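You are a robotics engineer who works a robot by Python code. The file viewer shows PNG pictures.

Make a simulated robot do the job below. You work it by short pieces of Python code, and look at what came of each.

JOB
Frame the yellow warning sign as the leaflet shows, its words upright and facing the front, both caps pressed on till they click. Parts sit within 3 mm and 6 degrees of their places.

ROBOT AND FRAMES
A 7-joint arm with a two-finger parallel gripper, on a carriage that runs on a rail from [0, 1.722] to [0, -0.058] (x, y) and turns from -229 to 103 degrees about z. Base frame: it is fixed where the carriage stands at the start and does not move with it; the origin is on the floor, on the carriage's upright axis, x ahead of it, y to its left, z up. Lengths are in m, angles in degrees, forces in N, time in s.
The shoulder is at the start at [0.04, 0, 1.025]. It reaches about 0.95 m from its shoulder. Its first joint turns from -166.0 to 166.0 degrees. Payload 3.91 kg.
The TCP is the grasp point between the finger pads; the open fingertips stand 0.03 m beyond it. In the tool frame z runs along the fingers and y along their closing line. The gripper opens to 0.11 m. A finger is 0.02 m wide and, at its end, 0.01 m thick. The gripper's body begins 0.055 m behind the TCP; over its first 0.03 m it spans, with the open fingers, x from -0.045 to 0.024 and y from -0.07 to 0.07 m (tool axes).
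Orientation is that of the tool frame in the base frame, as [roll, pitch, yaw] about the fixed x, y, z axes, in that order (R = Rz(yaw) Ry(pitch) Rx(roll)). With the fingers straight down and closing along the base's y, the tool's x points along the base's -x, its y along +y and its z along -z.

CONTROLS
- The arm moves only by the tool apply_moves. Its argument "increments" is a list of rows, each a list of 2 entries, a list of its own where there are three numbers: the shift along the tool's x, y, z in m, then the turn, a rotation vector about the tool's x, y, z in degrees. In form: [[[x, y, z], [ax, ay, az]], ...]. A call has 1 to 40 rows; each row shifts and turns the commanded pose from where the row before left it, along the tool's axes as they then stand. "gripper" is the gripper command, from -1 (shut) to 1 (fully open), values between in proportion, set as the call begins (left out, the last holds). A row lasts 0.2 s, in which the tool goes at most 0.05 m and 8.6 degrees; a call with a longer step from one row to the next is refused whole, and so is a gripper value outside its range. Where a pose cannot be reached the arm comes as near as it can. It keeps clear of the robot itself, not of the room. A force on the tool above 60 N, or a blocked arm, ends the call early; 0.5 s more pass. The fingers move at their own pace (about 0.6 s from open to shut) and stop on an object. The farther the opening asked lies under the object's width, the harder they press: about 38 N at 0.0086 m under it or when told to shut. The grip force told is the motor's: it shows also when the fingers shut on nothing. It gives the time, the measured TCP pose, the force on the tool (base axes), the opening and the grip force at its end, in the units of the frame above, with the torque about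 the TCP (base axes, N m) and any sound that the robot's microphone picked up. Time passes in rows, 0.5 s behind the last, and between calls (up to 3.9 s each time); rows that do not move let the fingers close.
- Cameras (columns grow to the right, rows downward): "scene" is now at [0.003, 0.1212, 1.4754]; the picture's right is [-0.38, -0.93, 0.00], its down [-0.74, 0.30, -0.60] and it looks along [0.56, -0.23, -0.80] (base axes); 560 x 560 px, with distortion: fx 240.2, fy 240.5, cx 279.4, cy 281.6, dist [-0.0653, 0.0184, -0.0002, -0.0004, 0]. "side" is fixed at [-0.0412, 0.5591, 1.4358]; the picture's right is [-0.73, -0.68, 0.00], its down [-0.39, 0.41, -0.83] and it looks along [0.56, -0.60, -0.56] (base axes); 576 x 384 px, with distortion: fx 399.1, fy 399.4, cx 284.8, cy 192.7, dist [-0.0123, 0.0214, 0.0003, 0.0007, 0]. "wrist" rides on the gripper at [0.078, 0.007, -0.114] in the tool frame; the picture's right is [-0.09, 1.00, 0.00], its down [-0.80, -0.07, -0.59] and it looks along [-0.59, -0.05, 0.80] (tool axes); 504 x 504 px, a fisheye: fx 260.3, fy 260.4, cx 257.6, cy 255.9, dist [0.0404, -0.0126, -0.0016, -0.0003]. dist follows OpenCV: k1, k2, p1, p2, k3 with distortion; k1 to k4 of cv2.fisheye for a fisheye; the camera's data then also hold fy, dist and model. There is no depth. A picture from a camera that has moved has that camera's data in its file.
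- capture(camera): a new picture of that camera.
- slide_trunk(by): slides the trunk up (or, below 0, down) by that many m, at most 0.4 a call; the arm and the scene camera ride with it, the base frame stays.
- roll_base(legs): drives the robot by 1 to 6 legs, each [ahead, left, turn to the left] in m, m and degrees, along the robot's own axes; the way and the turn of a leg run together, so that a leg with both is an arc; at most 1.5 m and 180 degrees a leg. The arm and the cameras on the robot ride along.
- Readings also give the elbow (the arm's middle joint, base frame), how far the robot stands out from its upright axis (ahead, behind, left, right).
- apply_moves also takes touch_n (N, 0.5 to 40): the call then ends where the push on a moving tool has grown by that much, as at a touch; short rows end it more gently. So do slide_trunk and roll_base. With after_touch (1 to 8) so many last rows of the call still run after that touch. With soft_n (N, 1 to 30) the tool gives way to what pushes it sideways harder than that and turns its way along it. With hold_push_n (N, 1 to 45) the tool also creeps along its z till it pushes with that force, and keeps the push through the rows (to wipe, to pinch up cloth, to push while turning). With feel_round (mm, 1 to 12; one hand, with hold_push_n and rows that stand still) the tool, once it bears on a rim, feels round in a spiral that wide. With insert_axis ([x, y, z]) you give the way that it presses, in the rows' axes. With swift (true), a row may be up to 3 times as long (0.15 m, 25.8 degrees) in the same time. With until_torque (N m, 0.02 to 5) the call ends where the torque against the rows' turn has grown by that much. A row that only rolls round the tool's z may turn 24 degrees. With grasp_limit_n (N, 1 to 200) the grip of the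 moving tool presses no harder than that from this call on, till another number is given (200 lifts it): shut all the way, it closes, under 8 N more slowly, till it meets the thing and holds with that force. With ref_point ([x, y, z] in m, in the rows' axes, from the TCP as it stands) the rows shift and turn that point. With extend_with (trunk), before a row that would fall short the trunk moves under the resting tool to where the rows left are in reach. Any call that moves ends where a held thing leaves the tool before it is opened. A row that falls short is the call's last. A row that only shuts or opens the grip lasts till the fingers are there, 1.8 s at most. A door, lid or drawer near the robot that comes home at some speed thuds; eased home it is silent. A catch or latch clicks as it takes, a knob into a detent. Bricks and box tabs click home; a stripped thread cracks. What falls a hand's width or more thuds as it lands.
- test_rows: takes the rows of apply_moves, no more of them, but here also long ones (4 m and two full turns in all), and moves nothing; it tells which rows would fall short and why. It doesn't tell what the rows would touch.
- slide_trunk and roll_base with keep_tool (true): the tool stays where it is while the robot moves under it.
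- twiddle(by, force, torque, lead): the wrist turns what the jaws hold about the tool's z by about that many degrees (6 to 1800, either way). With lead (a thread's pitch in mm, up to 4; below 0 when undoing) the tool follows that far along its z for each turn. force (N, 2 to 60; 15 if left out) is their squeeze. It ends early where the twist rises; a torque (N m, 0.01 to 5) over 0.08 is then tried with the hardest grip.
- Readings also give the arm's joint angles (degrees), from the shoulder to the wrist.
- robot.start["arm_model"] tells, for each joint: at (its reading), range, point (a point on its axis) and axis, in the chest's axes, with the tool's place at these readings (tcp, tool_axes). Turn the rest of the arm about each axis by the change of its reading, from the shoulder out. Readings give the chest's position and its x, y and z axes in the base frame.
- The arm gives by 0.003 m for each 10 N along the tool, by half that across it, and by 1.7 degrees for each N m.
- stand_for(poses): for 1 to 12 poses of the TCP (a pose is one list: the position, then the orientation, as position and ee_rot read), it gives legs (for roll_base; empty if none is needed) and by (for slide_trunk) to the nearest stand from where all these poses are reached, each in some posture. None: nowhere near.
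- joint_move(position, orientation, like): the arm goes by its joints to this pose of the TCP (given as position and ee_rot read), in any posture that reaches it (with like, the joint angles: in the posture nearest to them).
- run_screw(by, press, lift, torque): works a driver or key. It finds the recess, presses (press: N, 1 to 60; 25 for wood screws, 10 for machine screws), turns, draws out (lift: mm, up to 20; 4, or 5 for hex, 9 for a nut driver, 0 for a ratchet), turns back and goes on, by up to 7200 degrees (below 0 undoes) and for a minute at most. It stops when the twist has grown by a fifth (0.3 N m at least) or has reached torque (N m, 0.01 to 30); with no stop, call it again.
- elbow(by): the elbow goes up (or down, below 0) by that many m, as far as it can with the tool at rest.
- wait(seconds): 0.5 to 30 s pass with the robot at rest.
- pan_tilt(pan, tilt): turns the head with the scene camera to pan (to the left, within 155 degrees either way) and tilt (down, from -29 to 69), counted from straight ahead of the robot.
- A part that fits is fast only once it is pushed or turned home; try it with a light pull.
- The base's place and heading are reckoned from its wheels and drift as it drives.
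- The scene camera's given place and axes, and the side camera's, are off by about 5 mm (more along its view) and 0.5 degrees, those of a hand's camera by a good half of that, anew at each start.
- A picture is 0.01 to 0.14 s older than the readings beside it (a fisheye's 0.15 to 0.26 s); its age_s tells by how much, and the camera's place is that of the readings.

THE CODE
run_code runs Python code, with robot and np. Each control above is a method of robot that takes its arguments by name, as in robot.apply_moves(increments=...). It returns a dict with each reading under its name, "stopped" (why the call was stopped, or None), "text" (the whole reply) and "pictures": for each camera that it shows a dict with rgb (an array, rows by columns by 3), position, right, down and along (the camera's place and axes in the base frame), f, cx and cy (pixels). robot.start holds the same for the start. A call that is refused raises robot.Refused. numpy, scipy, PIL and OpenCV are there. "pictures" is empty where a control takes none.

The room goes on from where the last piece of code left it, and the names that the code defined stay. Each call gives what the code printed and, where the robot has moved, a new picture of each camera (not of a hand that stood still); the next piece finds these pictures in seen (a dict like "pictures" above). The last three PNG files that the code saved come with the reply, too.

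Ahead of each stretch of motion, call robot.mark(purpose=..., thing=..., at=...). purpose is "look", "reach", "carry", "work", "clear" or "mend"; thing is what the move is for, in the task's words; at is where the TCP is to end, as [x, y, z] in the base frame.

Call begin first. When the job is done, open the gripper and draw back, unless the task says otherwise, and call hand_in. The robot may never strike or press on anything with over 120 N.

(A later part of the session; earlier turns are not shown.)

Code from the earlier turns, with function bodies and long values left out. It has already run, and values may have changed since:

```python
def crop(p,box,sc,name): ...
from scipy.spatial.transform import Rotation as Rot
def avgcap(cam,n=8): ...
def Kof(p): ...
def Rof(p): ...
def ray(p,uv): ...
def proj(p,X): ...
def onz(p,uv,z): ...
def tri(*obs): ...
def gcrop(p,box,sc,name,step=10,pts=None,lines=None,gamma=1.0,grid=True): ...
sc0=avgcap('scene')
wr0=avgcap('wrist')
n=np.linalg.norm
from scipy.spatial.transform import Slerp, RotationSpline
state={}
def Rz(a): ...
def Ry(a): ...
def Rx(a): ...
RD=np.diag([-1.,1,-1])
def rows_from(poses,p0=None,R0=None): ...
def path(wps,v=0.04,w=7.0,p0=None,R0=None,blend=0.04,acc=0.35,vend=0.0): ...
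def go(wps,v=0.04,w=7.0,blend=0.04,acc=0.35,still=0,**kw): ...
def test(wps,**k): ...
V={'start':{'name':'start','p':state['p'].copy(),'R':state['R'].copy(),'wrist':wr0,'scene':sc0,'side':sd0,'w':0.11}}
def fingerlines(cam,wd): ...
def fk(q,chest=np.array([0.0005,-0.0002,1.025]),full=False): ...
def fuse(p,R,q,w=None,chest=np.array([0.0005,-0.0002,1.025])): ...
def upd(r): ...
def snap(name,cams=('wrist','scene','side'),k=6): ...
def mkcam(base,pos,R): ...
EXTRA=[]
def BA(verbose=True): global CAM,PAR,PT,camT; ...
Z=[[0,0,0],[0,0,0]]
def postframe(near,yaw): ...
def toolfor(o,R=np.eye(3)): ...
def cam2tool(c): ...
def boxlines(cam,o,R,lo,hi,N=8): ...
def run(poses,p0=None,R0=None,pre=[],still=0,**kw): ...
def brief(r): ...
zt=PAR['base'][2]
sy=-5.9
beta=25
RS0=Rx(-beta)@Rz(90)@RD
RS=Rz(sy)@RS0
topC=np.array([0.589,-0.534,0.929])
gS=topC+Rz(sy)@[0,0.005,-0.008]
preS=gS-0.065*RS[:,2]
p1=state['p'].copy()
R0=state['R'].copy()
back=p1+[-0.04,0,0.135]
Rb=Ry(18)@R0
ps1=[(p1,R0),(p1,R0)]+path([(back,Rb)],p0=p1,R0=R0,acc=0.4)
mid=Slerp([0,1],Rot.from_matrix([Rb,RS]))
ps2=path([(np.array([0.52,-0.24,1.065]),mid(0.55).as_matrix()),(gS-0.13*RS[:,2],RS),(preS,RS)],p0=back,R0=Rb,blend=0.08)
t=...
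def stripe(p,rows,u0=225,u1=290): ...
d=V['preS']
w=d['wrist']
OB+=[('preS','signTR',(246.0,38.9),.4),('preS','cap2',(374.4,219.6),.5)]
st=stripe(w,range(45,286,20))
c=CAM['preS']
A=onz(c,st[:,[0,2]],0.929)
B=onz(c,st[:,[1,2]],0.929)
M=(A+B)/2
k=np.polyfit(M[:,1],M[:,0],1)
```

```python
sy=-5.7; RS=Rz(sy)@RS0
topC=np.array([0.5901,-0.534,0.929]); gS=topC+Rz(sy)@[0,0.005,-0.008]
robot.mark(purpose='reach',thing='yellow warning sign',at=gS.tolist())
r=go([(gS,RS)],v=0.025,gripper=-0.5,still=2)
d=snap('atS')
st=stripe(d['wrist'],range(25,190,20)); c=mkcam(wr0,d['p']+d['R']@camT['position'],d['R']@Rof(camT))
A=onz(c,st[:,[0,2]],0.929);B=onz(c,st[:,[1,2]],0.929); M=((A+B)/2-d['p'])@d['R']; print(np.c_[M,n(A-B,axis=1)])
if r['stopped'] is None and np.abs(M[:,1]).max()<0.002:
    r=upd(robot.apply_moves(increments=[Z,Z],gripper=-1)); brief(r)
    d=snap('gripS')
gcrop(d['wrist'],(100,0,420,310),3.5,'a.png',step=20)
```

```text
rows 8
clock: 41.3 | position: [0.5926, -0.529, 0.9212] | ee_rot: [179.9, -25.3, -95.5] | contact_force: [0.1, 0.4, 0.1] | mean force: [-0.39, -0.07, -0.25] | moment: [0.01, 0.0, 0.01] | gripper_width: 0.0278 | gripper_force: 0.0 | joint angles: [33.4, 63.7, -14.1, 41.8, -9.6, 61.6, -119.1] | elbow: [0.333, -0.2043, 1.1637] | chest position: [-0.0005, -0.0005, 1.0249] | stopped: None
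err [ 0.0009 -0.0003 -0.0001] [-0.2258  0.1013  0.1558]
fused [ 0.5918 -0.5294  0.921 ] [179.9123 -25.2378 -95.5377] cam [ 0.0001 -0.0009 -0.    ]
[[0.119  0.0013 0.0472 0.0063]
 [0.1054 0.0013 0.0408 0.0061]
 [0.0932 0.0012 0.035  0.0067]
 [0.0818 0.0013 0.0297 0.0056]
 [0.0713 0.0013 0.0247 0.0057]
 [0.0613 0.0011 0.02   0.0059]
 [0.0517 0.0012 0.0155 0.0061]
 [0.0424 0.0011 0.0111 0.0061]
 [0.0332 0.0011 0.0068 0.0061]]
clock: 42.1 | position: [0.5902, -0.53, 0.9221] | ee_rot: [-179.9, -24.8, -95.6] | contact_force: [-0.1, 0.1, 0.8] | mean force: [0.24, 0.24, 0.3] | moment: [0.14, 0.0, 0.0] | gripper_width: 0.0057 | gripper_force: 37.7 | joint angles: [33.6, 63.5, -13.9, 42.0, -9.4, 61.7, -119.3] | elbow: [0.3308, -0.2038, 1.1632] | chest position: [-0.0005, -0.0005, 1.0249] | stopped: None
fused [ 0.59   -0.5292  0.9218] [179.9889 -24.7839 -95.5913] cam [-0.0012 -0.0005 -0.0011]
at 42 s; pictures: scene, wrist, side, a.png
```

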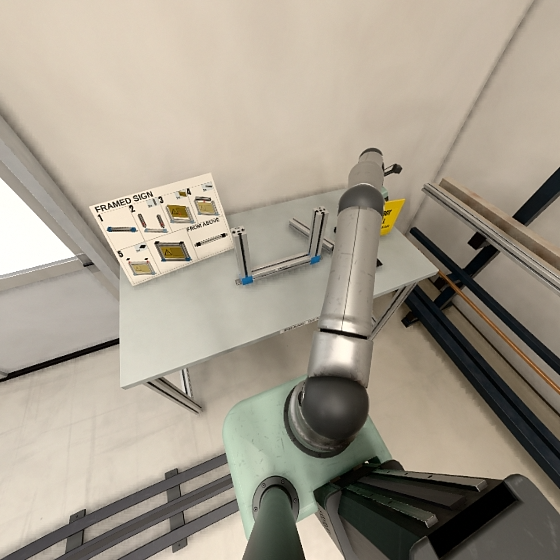

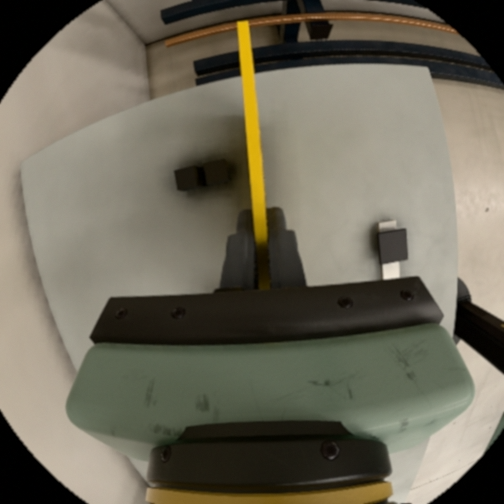

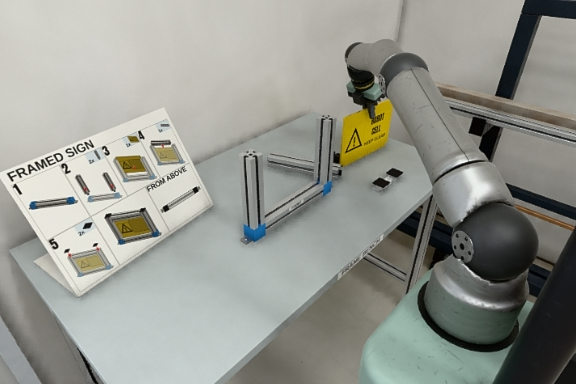

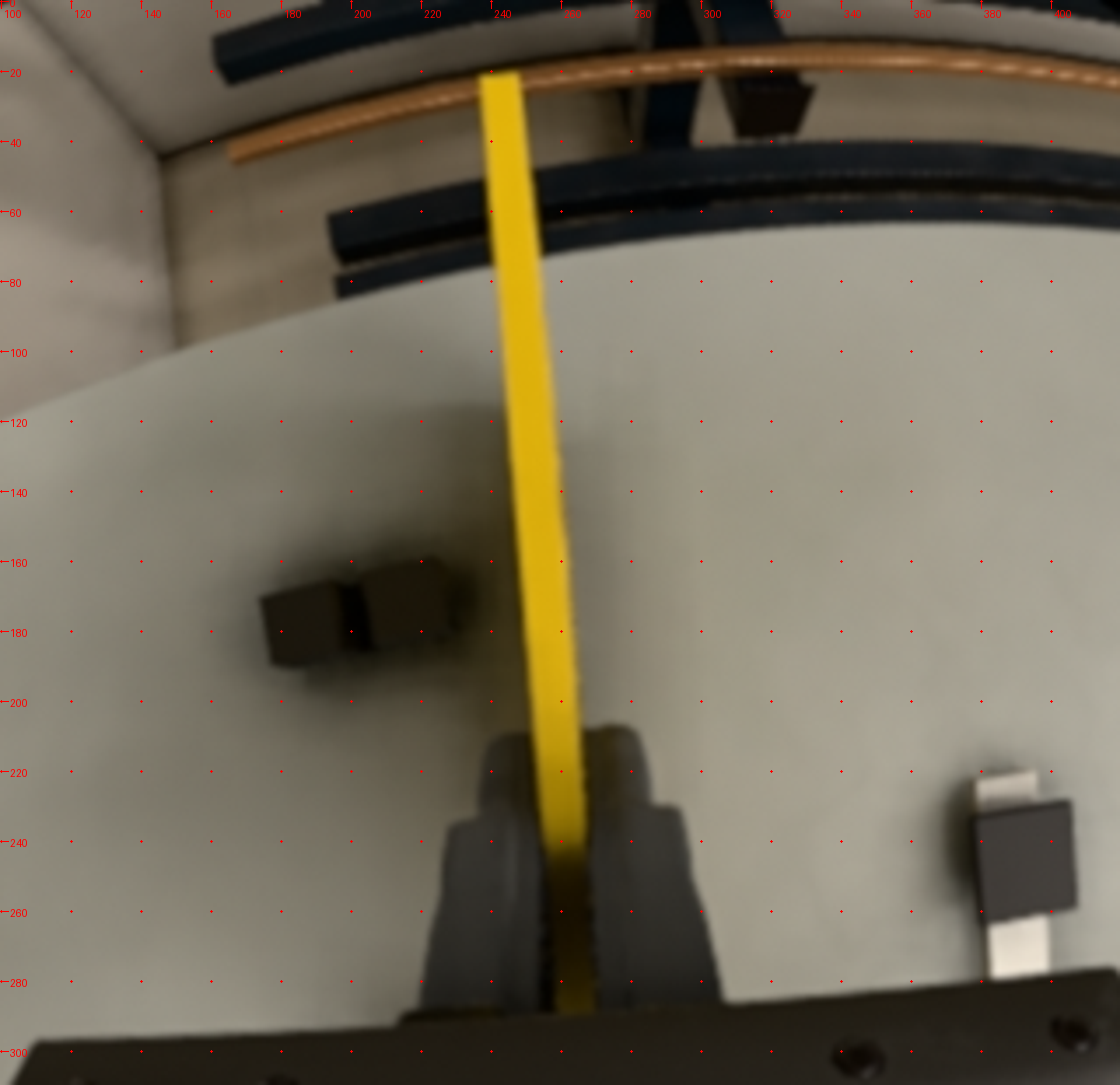

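```python
d=V['gripS']
OB+=[('gripS','signTR',(242.2,20.4),.6),('gripS','cap2',(392.6,245.6),.5)]
BA(False); print(PAR['vgripS'],PT['signTR'],PT['signTL'],PT['cap2'],PAR['base'],PAR['wm'])
gp,gR=cam2tool(CAM['gripS'])
topC=(PT['signTR']+PT['signTL'])/2
sT=gR.T@(topC-gp); print(sT); sT[1]=0
az=gR.T@[0,0,1.]; print(az); az[1]=0; az/=n(az); sx_=np.array([0,-1.,0]); SR=np.array([sx_,np.cross(az,sx_),az]).T; print(SR)
def toolS(o,R=np.eye(3)):
    Rt=R@SR.T; return np.array(o)-Rt@sT,Rt
C0=PAR['base'][:3].copy(); ztop=C0[2]+0.2
hov=toolS([C0[0],C0[1],ztop+0.183]); fin=toolS([C0[0],C0[1],C0[2]+0.172])
p1=state['p'].copy();R0=state['R'].copy()
wp=[(p1+[-0.002,0.003,0.05],R0),(np.array([0.572,-0.46,hov[0][2]+0.03]),Rz(3)@R0),(hov[0]+[0,-0.01,0.03],hov[1]),hov]
ps=path(wp,blend=0.08)
print(np.array([p+R@(sT+SR@[0,.127,-.18]) for p,R in ps]))
t=robot.test_rows(increments=rows_from(ps+[fin])); print(t['text'])
if 'every row' in t['text']:
    robot.mark(purpose='carry',thing='yellow warning sign',at=fin[0].tolist())
    r=run(ps,still=2)
    d=snap('hovS')
    c=mkcam(wr0,d['p']+d['R']@camT['position'],d['R']@Rof(camT))
    gcrop(d['wrist'],(200,0,320,230),5,'a.png',step=20,lines=boxlines(c,PT['holeR'],np.eye(3),[-.02,-.02,0.2],[.02,.02,.2]))
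    gcrop(d['side'],(225,30,355,180),7.5,'b.png',lines=boxlines(CAM['side'],d['p']+d['R']@sT,d['R']@SR,[-.003,-.127,-.18],[-.003,.127,0]))
```

```text
[ 0.0001  0.      0.      0.     -0.0003 -0.0001] [ 0.5773 -0.6603  0.9289] [ 0.6047 -0.4079  0.9289] [ 0.44   -0.479   0.7663] [ 0.5601 -0.1181  0.7891 -0.      0.2802  0.04  ] [ 0.0016 -0.0033 -0.0023 -0.0052  0.0039  0.0011]
[ 0.0073 -0.0013 -0.0045]
[ 0.4192 -0.0001 -0.9079]
[[ 0.     -0.9079  0.4192]
 [-1.     -0.      0.    ]
 [ 0.     -0.4192 -0.9079]]
[[ 0.6017 -0.4072  0.7553]
 [ 0.6009 -0.406   0.7745]
 [ 0.599  -0.4017  0.8061]
 [ 0.5955 -0.3914  0.8429]
 [ 0.5918 -0.3805  0.8795]
 [ 0.5881 -0.3695  0.9162]
 [ 0.5845 -0.3585  0.9526]
 [ 0.5811 -0.343   0.9832]
 [ 0.5781 -0.3209  1.0049]
 [ 0.5755 -0.2923  1.0179]
 [ 0.5733 -0.2571  1.0221]
 [ 0.5714 -0.2188  1.0221]
 [ 0.5694 -0.1805  1.0221]
 [ 0.5674 -0.1422  1.0221]
 [ 0.5654 -0.1039  1.0221]
 [ 0.5634 -0.0656  1.0221]
 [ 0.5615 -0.0273  1.0221]
 [ 0.5602 -0.0003  1.015 ]
 [ 0.5601  0.0068  0.9982]
 [ 0.5601  0.0089  0.9921]]
every row is in reach
rows 22
clock: 46.6 | position: [0.5602, -0.1122, 1.1623] | ee_rot: [-180.0, -25.2, -90.0] | contact_force: [0.6, -0.4, -1.8] | mean force: [0.03, -0.3, -1.83] | moment: [0.03, 0.0, -0.02] | gripper_width: 0.0057 | gripper_force: 38.5 | joint angles: [-6.0, 19.3, -11.7, 80.8, -21.7, 78.8, -91.0] | elbow: [0.2005, 0.0086, 1.3701] | chest position: [-0.0005, -0.0002, 1.0267] | stopped: None
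err [-0.0003  0.0014 -0.0015] [-0.4268  0.0024  0.0016]
fused [ 0.5601 -0.1116  1.1635] [179.9965 -25.2438 -89.9949] cam [-0.0009 -0.0011 -0.0006]
at 47 s; pictures: scene, wrist, side, a.png, b.png
```

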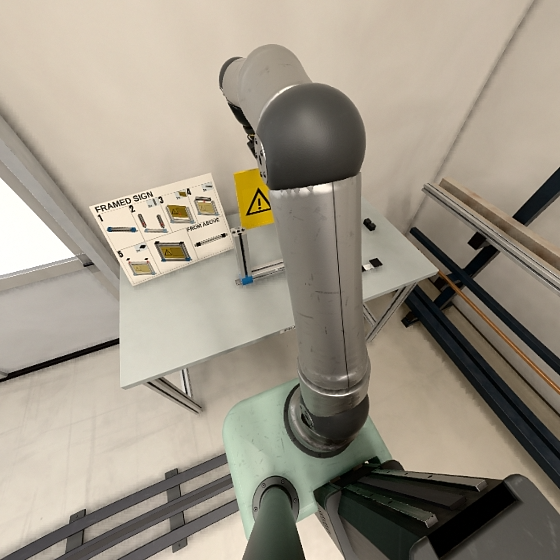

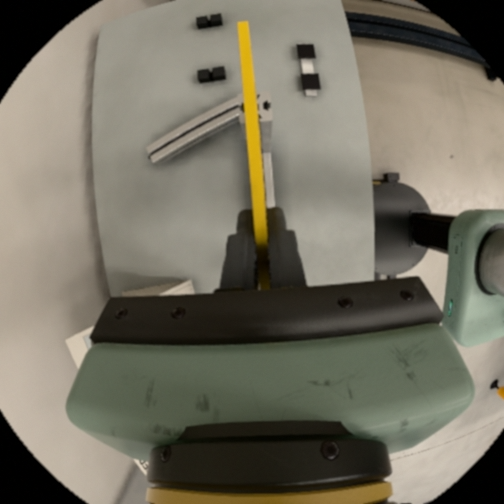

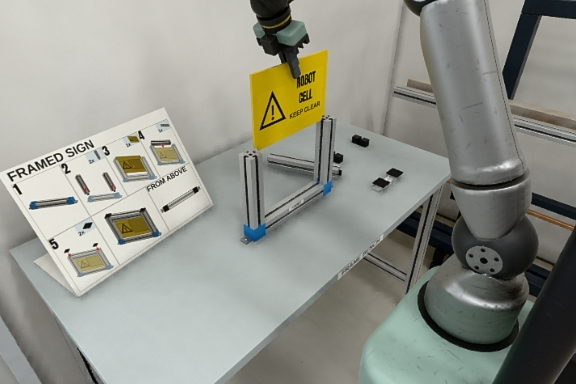

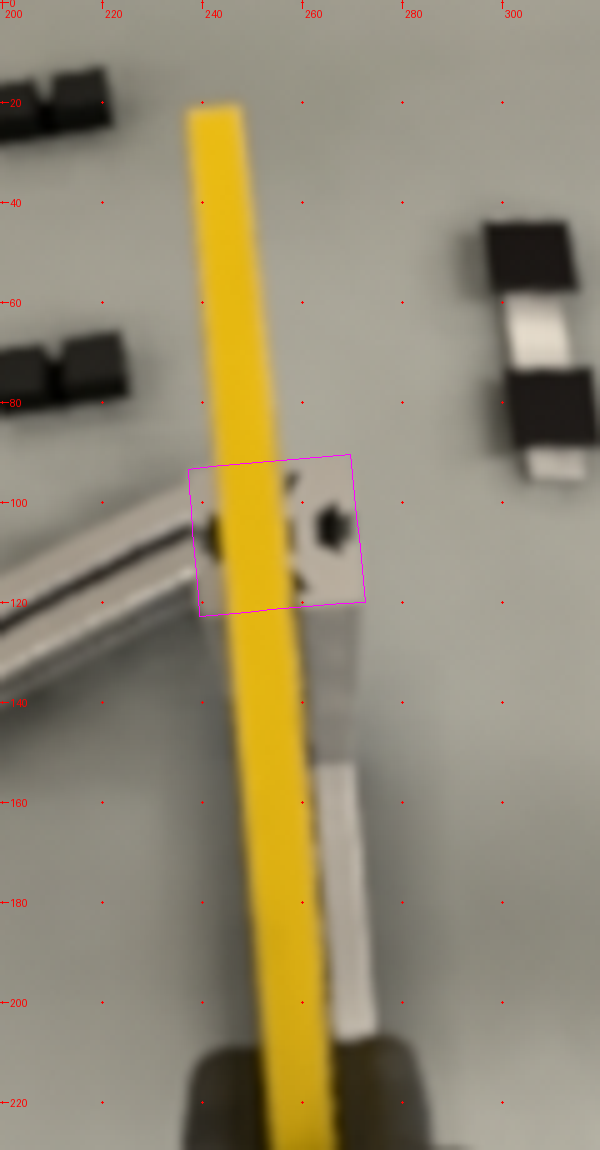

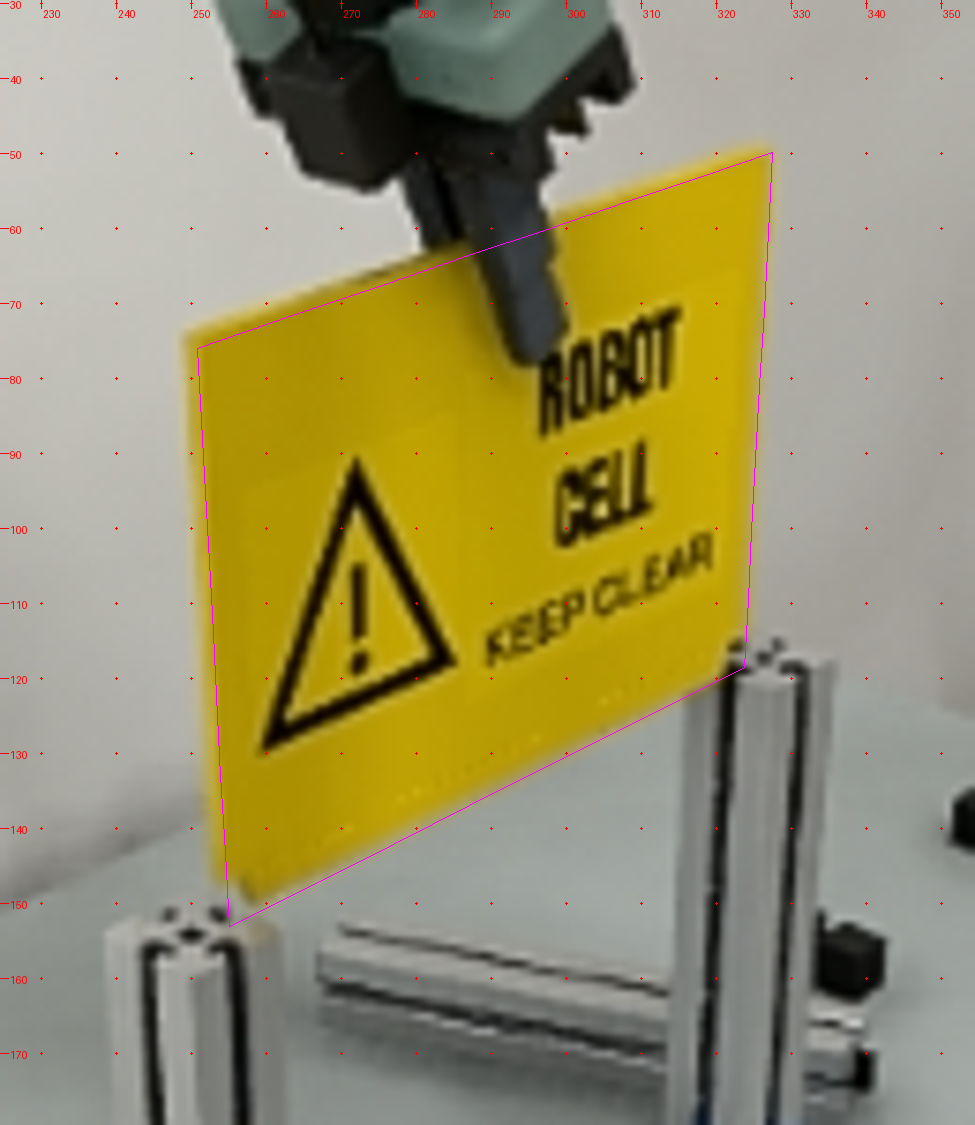

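```python
d=V['hovS']; c=mkcam(wr0,d['p']+d['R']@camT['position'],d['R']@Rof(camT))
st=stripe(d['wrist'],range(25,205,20))
def onplane(c,uv,o,nn):
    D=np.atleast_2d(ray(c,uv)); return c['position']+D*(((o-c['position'])@nn)/(D@nn))[:,None]
A=onplane(camT,st[:,[0,2]],sT,az);B=onplane(camT,st[:,[1,2]],sT,az); print(np.c_[(A+B)/2,n(A-B,axis=1)])
for s in(1,-1): print('corner',d['p']+d['R']@(sT+SR@[0,s*.127,-.172]))
top=PT['holeR']+[0,0,.2]
L=boxlines(c,top,np.eye(3),[-.02,-.02,0],[.02,.02,0])+boxlines(c,top,np.eye(3),[-.004,-.02,0],[.004,.02,0])+boxlines(c,top,np.eye(3),[-.02,-.004,0],[.02,.004,0])+boxlines(c,top,np.eye(3),[-.011,-.011,0],[.011,.011,0])+boxlines(c,C0,np.eye(3),[-.02,-.12,0],[.02,.12,0])
gcrop(d['wrist'],(225,80,290,170),12,'a.png',lines=L,gamma=.8)
so_=d['p']+d['R']@sT
gcrop(d['scene'],(222,160,282,245),12,'b.png',lines=boxlines(CAM['scene'],so_,d['R']@SR,[-.003,-.127,-.18],[.003,.127,0])+boxlines(CAM['scene'],PT['holeL'],np.eye(3),[-.02,-.02,.2],[.02,.02,.2]))
print(d['scene']['position'],sc0['position'])
gcrop(d['wrist'],(135,80,255,180),9,'c.png',gamma=.8)
```

```text
[[ 0.1192 -0.      0.0472  0.0058]
 [ 0.1056  0.      0.0409  0.0059]
 [ 0.0933  0.0001  0.0352  0.006 ]
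 [ 0.082   0.0002  0.03    0.0061]
 [ 0.0714  0.0001  0.0251  0.0068]
 [ 0.0613  0.0002  0.0205  0.0065]
 [ 0.0517  0.0001  0.016   0.0064]
 [ 0.0423  0.0002  0.0117  0.0065]
 [ 0.0331  0.0002  0.0074  0.0064]]
corner [0.5601 0.0093 0.9977]
corner [ 0.5601 -0.2447  0.9997]
[0.0031 0.1211 1.4763] [0.003  0.1212 1.4754]
at 47 s; pictures: a.png, b.png, c.png
```

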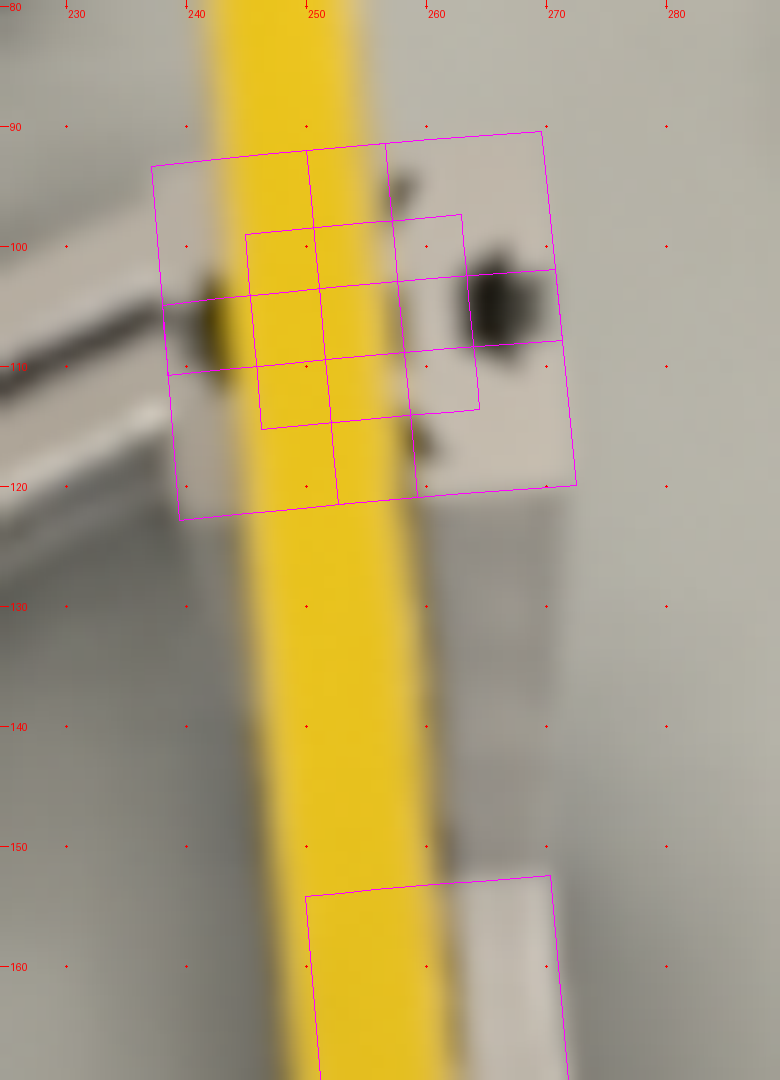

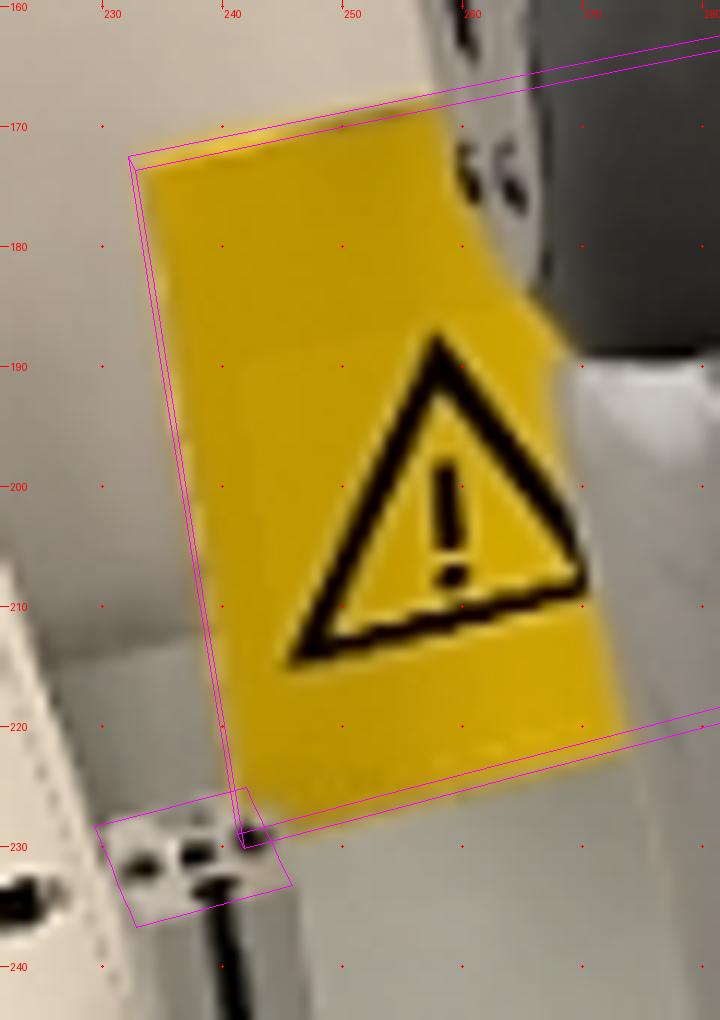

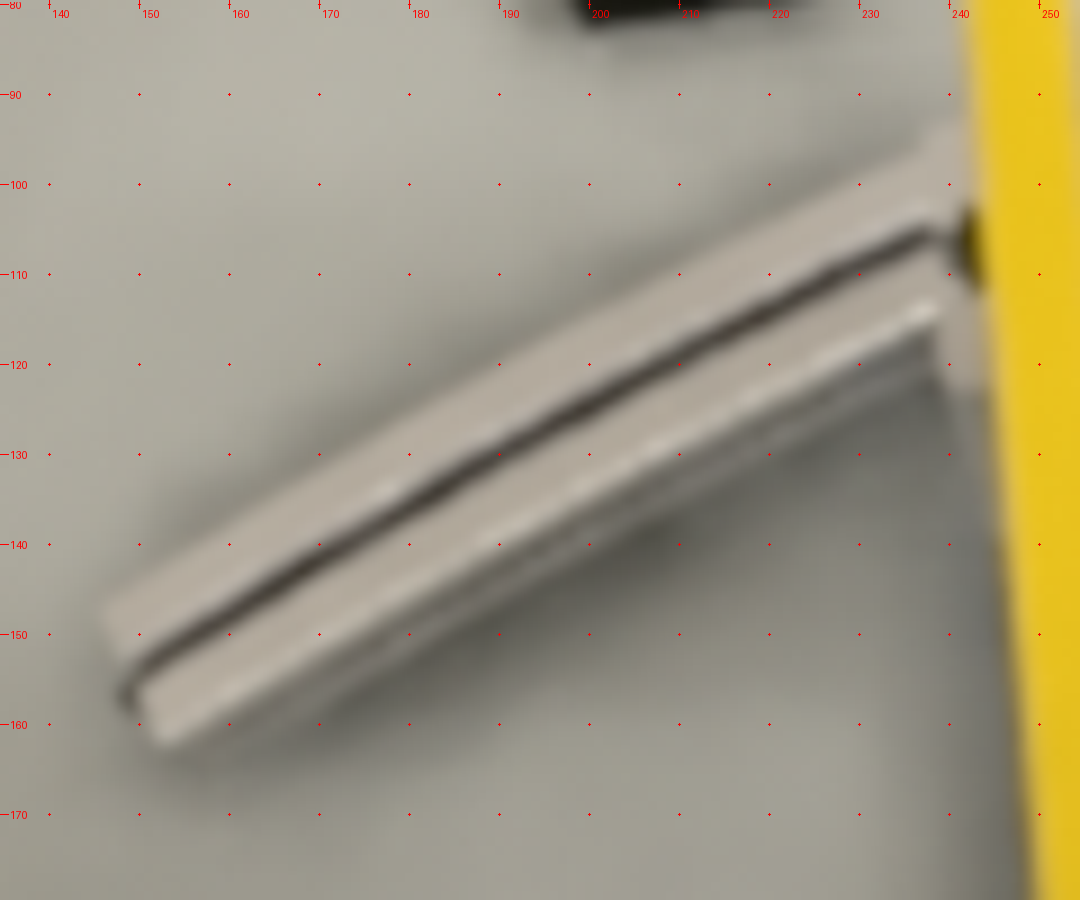

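```python
p1=state['p'].copy();R0=state['R'].copy()
ps=[(p1+[0,0,-z],R0) for z in(.003,.007,.011,.015,.02,.025,.03)]
r=run(ps,touch_n=4,still=1)
d=snap('entS')
for s in(1,-1): print('corner',d['p']+d['R']@(sT+SR@[0,s*.127,-.172]))
gcrop(d['side'],(225,30,355,180),7.5,'b.png')
gcrop(d['scene'],(222,170,282,255),12,'a.png')
```

```text
rows 8
clock: 48.4 | position: [0.5603, -0.1124, 1.1333] | ee_rot: [-180.0, -25.2, -90.0] | contact_force: [-0.7, 0.5, -2.3] | moment: [0.02, -0.02, -0.03] | gripper_width: 0.0057 | gripper_force: 38.0 | joint angles: [-6.0, 19.8, -11.6, 84.9, -22.1, 74.6, -89.1] | elbow: [0.2057, 0.0071, 1.3688] | chest position: [-0.0005, -0.0002, 1.0267] | stopped: None
err [-0.0004 -0.0009  0.0002] [-0.0022  0.0037 -0.0197]
fused [ 0.5602 -0.1121  1.1336] [179.995  -25.2031 -90.0229] cam [-0.0014 -0.0016 -0.0001]
corner [0.5603 0.0089 0.9678]
corner [ 0.5601 -0.2451  0.9697]
at 48 s; pictures: scene, wrist, side, b.png, a.png
```

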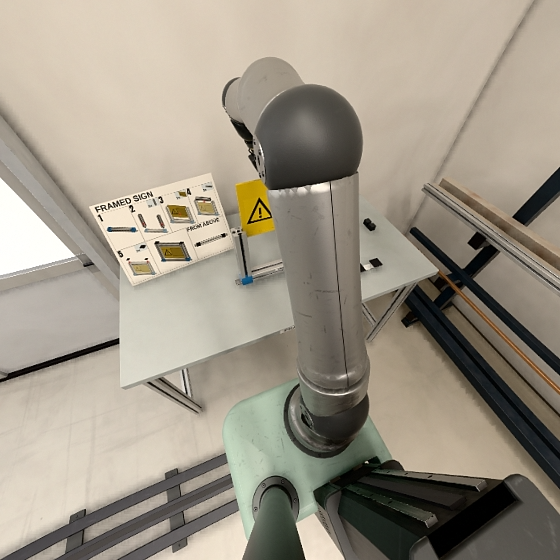

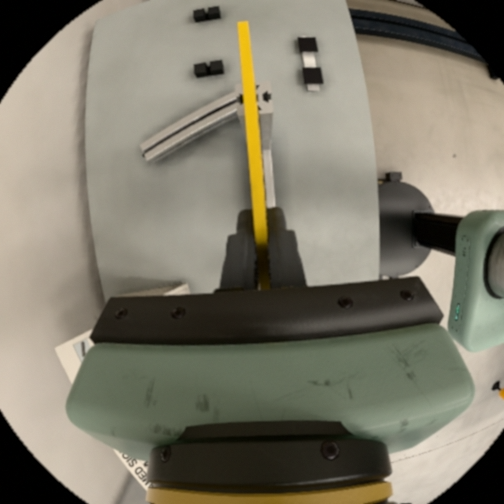

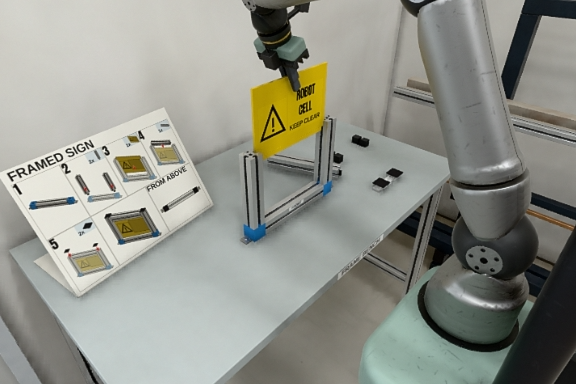

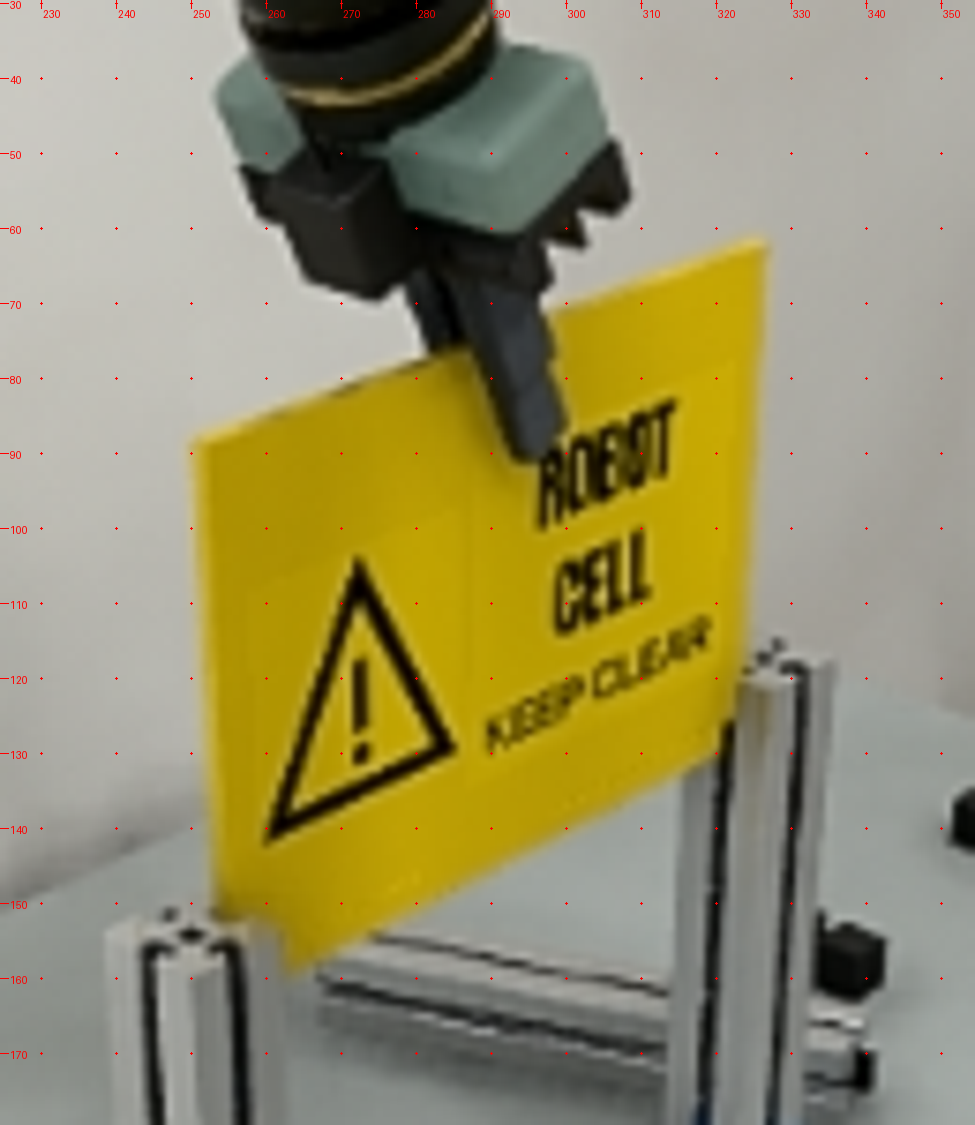

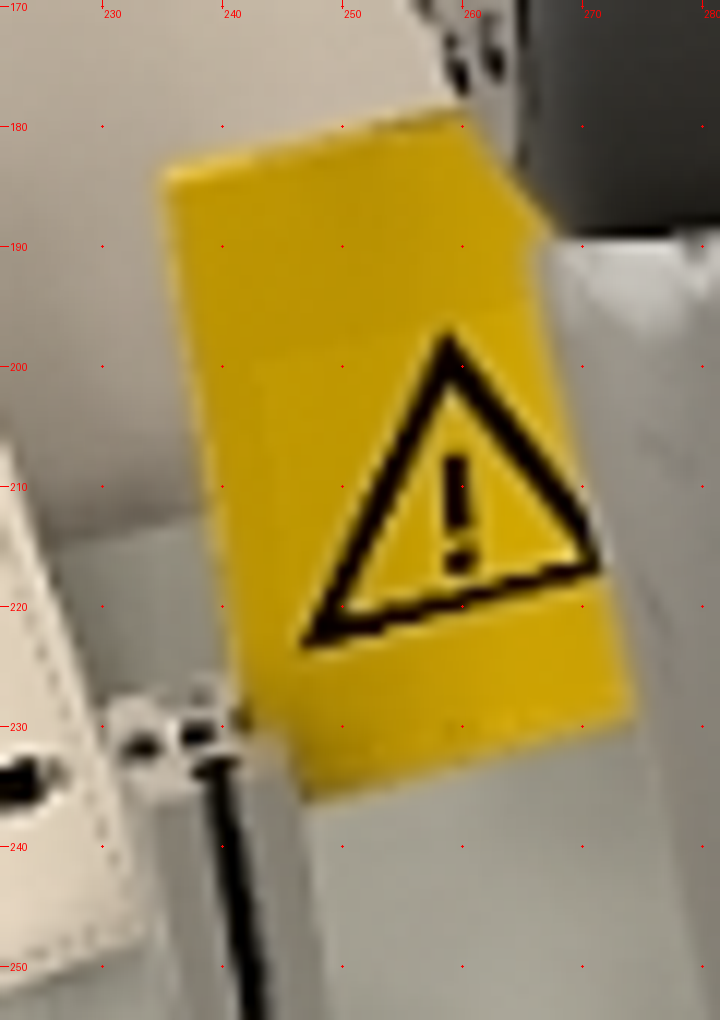

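```python
z0=(state['p']+state['R']@sT)[2]
ps=[toolS([C0[0],C0[1]+0.0012*f,z],Rx(-0.4*f)) for z,f in zip(np.linspace(z0,C0[2]+0.186,9)[1:],[.85,.7,.55,.4,.25,.1,0,0])]+[toolS([C0[0],C0[1],C0[2]+h]) for h in(.182,.178,.175,.172,.169,.166,.163)]
r=run(ps,touch_n=9,still=1)
d=snap('inS')
print('top',d['p']+d['R']@sT-C0)
for s in(1,-1): print('corner',d['p']+d['R']@(sT+SR@[0,s*.127,-.18]))
gcrop(d['side'],(225,95,355,250),7.5,'b.png')
gcrop(d['wrist'],(170,0,330,130),7,'a.png')
```

```text
rows 16
clock: 57.1 | position: [0.5588, -0.112, 0.9511] | ee_rot: [-179.7, -24.8, -90.1] | contact_force: [-0.9, 0.6, -1.0] | moment: [-0.08, -0.07, -0.02] | gripper_width: 0.0057 | gripper_force: 37.8 | joint angles: [-7.1, 29.8, -13.1, 100.6, -23.9, 50.7, -78.7] | elbow: [0.2595, 0.0173, 1.3392] | chest position: [-0.0005, -0.0002, 1.0267] | stopped in row 16: the force on the tool changed by as much as was asked; the commanded pose now lies on the row's line, as far along as the tool got | stopped: stopped in row 16: the force on the tool changed by as much as was asked; the commanded pose now lies on the row's line, as far along as the tool got
err [-0.0014  0.0009  0.0068] [-0.0344 -0.2498 -0.0606]
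fused [ 0.5592 -0.1122  0.9519] [-179.7395  -24.8099  -90.1976] cam [-0.0009 -0.0016 -0.0005]
top [-0.0009  0.0012  0.1699]
corner [0.5601 0.01   0.7789]
corner [ 0.5597 -0.244   0.7791]
at 57 s; pictures: scene, wrist, side, b.png, a.png
```

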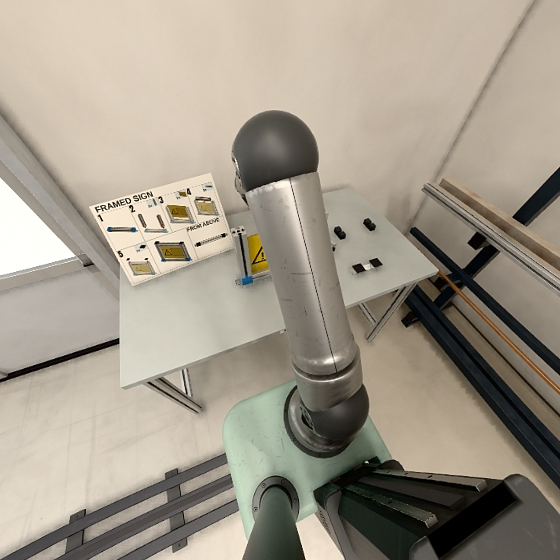

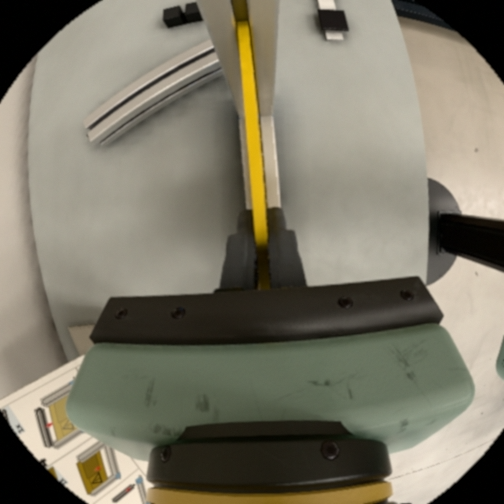

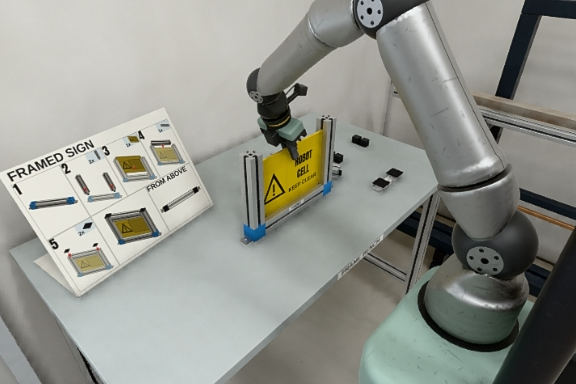

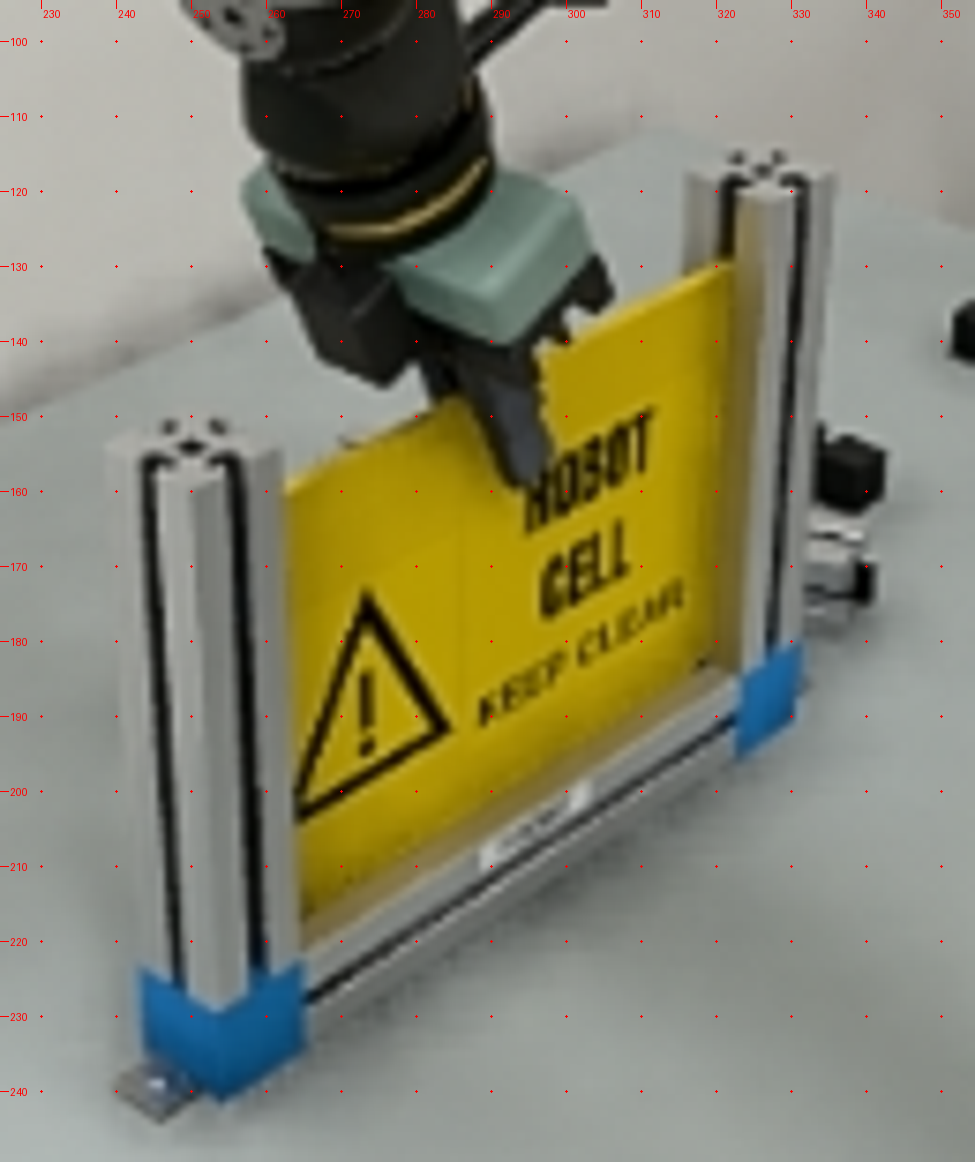

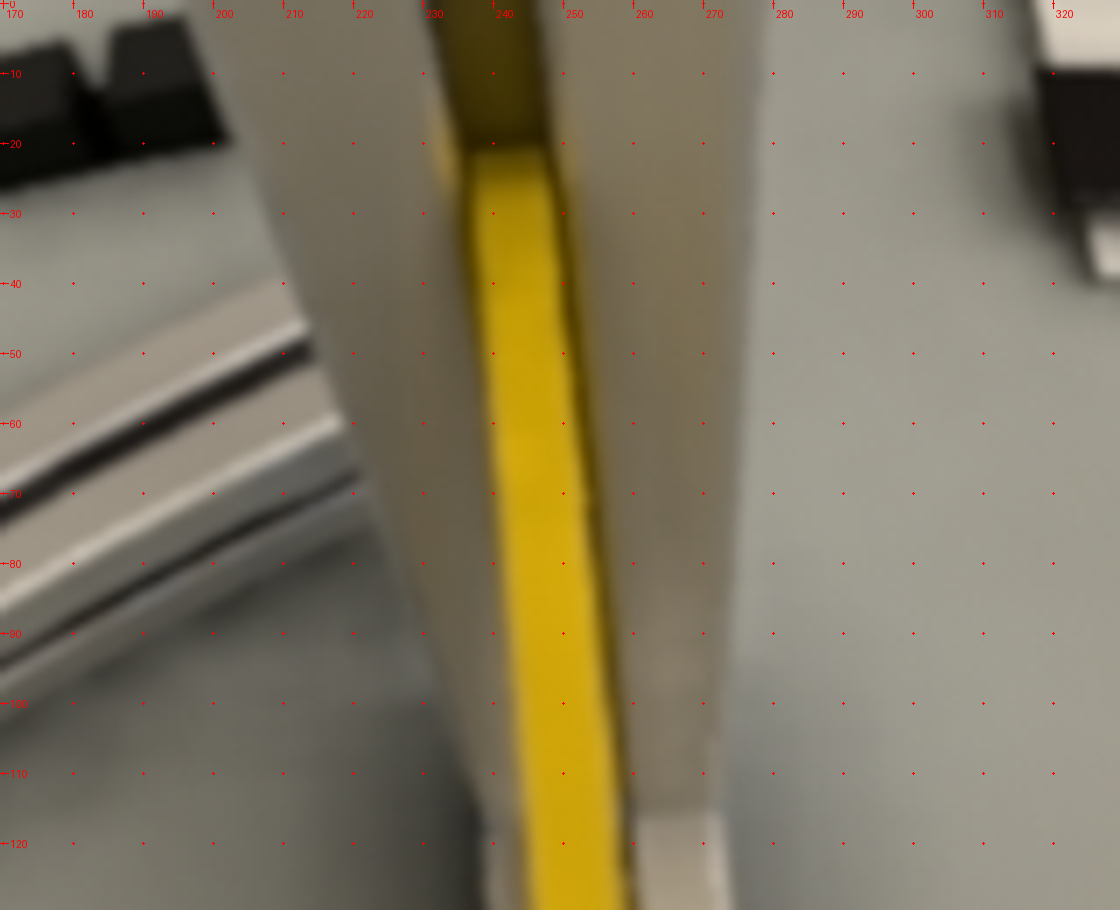

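```python
OB+=[('hovS','railF',(148.9,155.2),.5),('hovS','cap2',(305.6,50.8),.5),('hovS','cap1',(310.2,81.0),.5)]
BA(False); print(PT['railF'],PT['railN'],n(PT['railF']-PT['railN']),PT['cap1'],PT['cap2'],PAR['vhovS'])
def wcam(d): return mkcam(wr0,d['p']+d['R']@camT['position'],d['R']@Rof(camT))
print(onz(CAM['hovS'],[(146,147.5),(152.5,162.5),(200,124.3),(236,105)],zt))
def armlines(cam,q,radii=(0.03,0.04,0.05)):
    p,R,pts=fk(q,full=True); Wc=pts[5]; u=(pts[4]-Wc); Ln=n(u); u/=Ln; L=[]
    ss=np.linspace(0,Ln,12); cs=Wc+ss[:,None]*u
    nn=np.cross(u,Wc-cam['position']); nn/=n(nn)
    for r_ in radii:
        for s in(1,-1): L.append(proj(cam,cs+s*r_*nn))
    for s in(0,0.05,0.1,0.15,0.2): L.append(proj(cam,[Wc+s*u-0.05*nn,Wc+s*u+0.05*nn]))
    return L
gcrop(V['preA']['side'],(110,75,290,200),6,'a.png',lines=armlines(CAM['side'],V['preA']['q']),grid=False,gamma=.7)
gcrop(V['inS']['side'],(230,0,390,130),7,'b.png',lines=armlines(CAM['side'],V['inS']['q']),grid=False,gamma=.7)
gcrop(V['inS']['wrist'],(70,30,230,160),7,'c.png',pts=proj(wcam(V['inS']),[PT['railF'],(PT['railF']+PT['railN'])/2]))
```

```text
[ 0.7896 -0.2662  0.7891] [ 0.5672 -0.3542  0.7889] 0.23915683710023355 [ 0.4405 -0.3986  0.7663] [ 0.4401 -0.4789  0.7665] [-0.      0.     -0.0001  0.0003  0.0001 -0.0003]
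[[ 0.796  -0.2837  0.789 ]
 [ 0.783  -0.2485  0.789 ]
 [ 0.675  -0.3126  0.789 ]
 [ 0.5994 -0.3441  0.789 ]]
at 57 s; pictures: a.png, b.png, c.png
```

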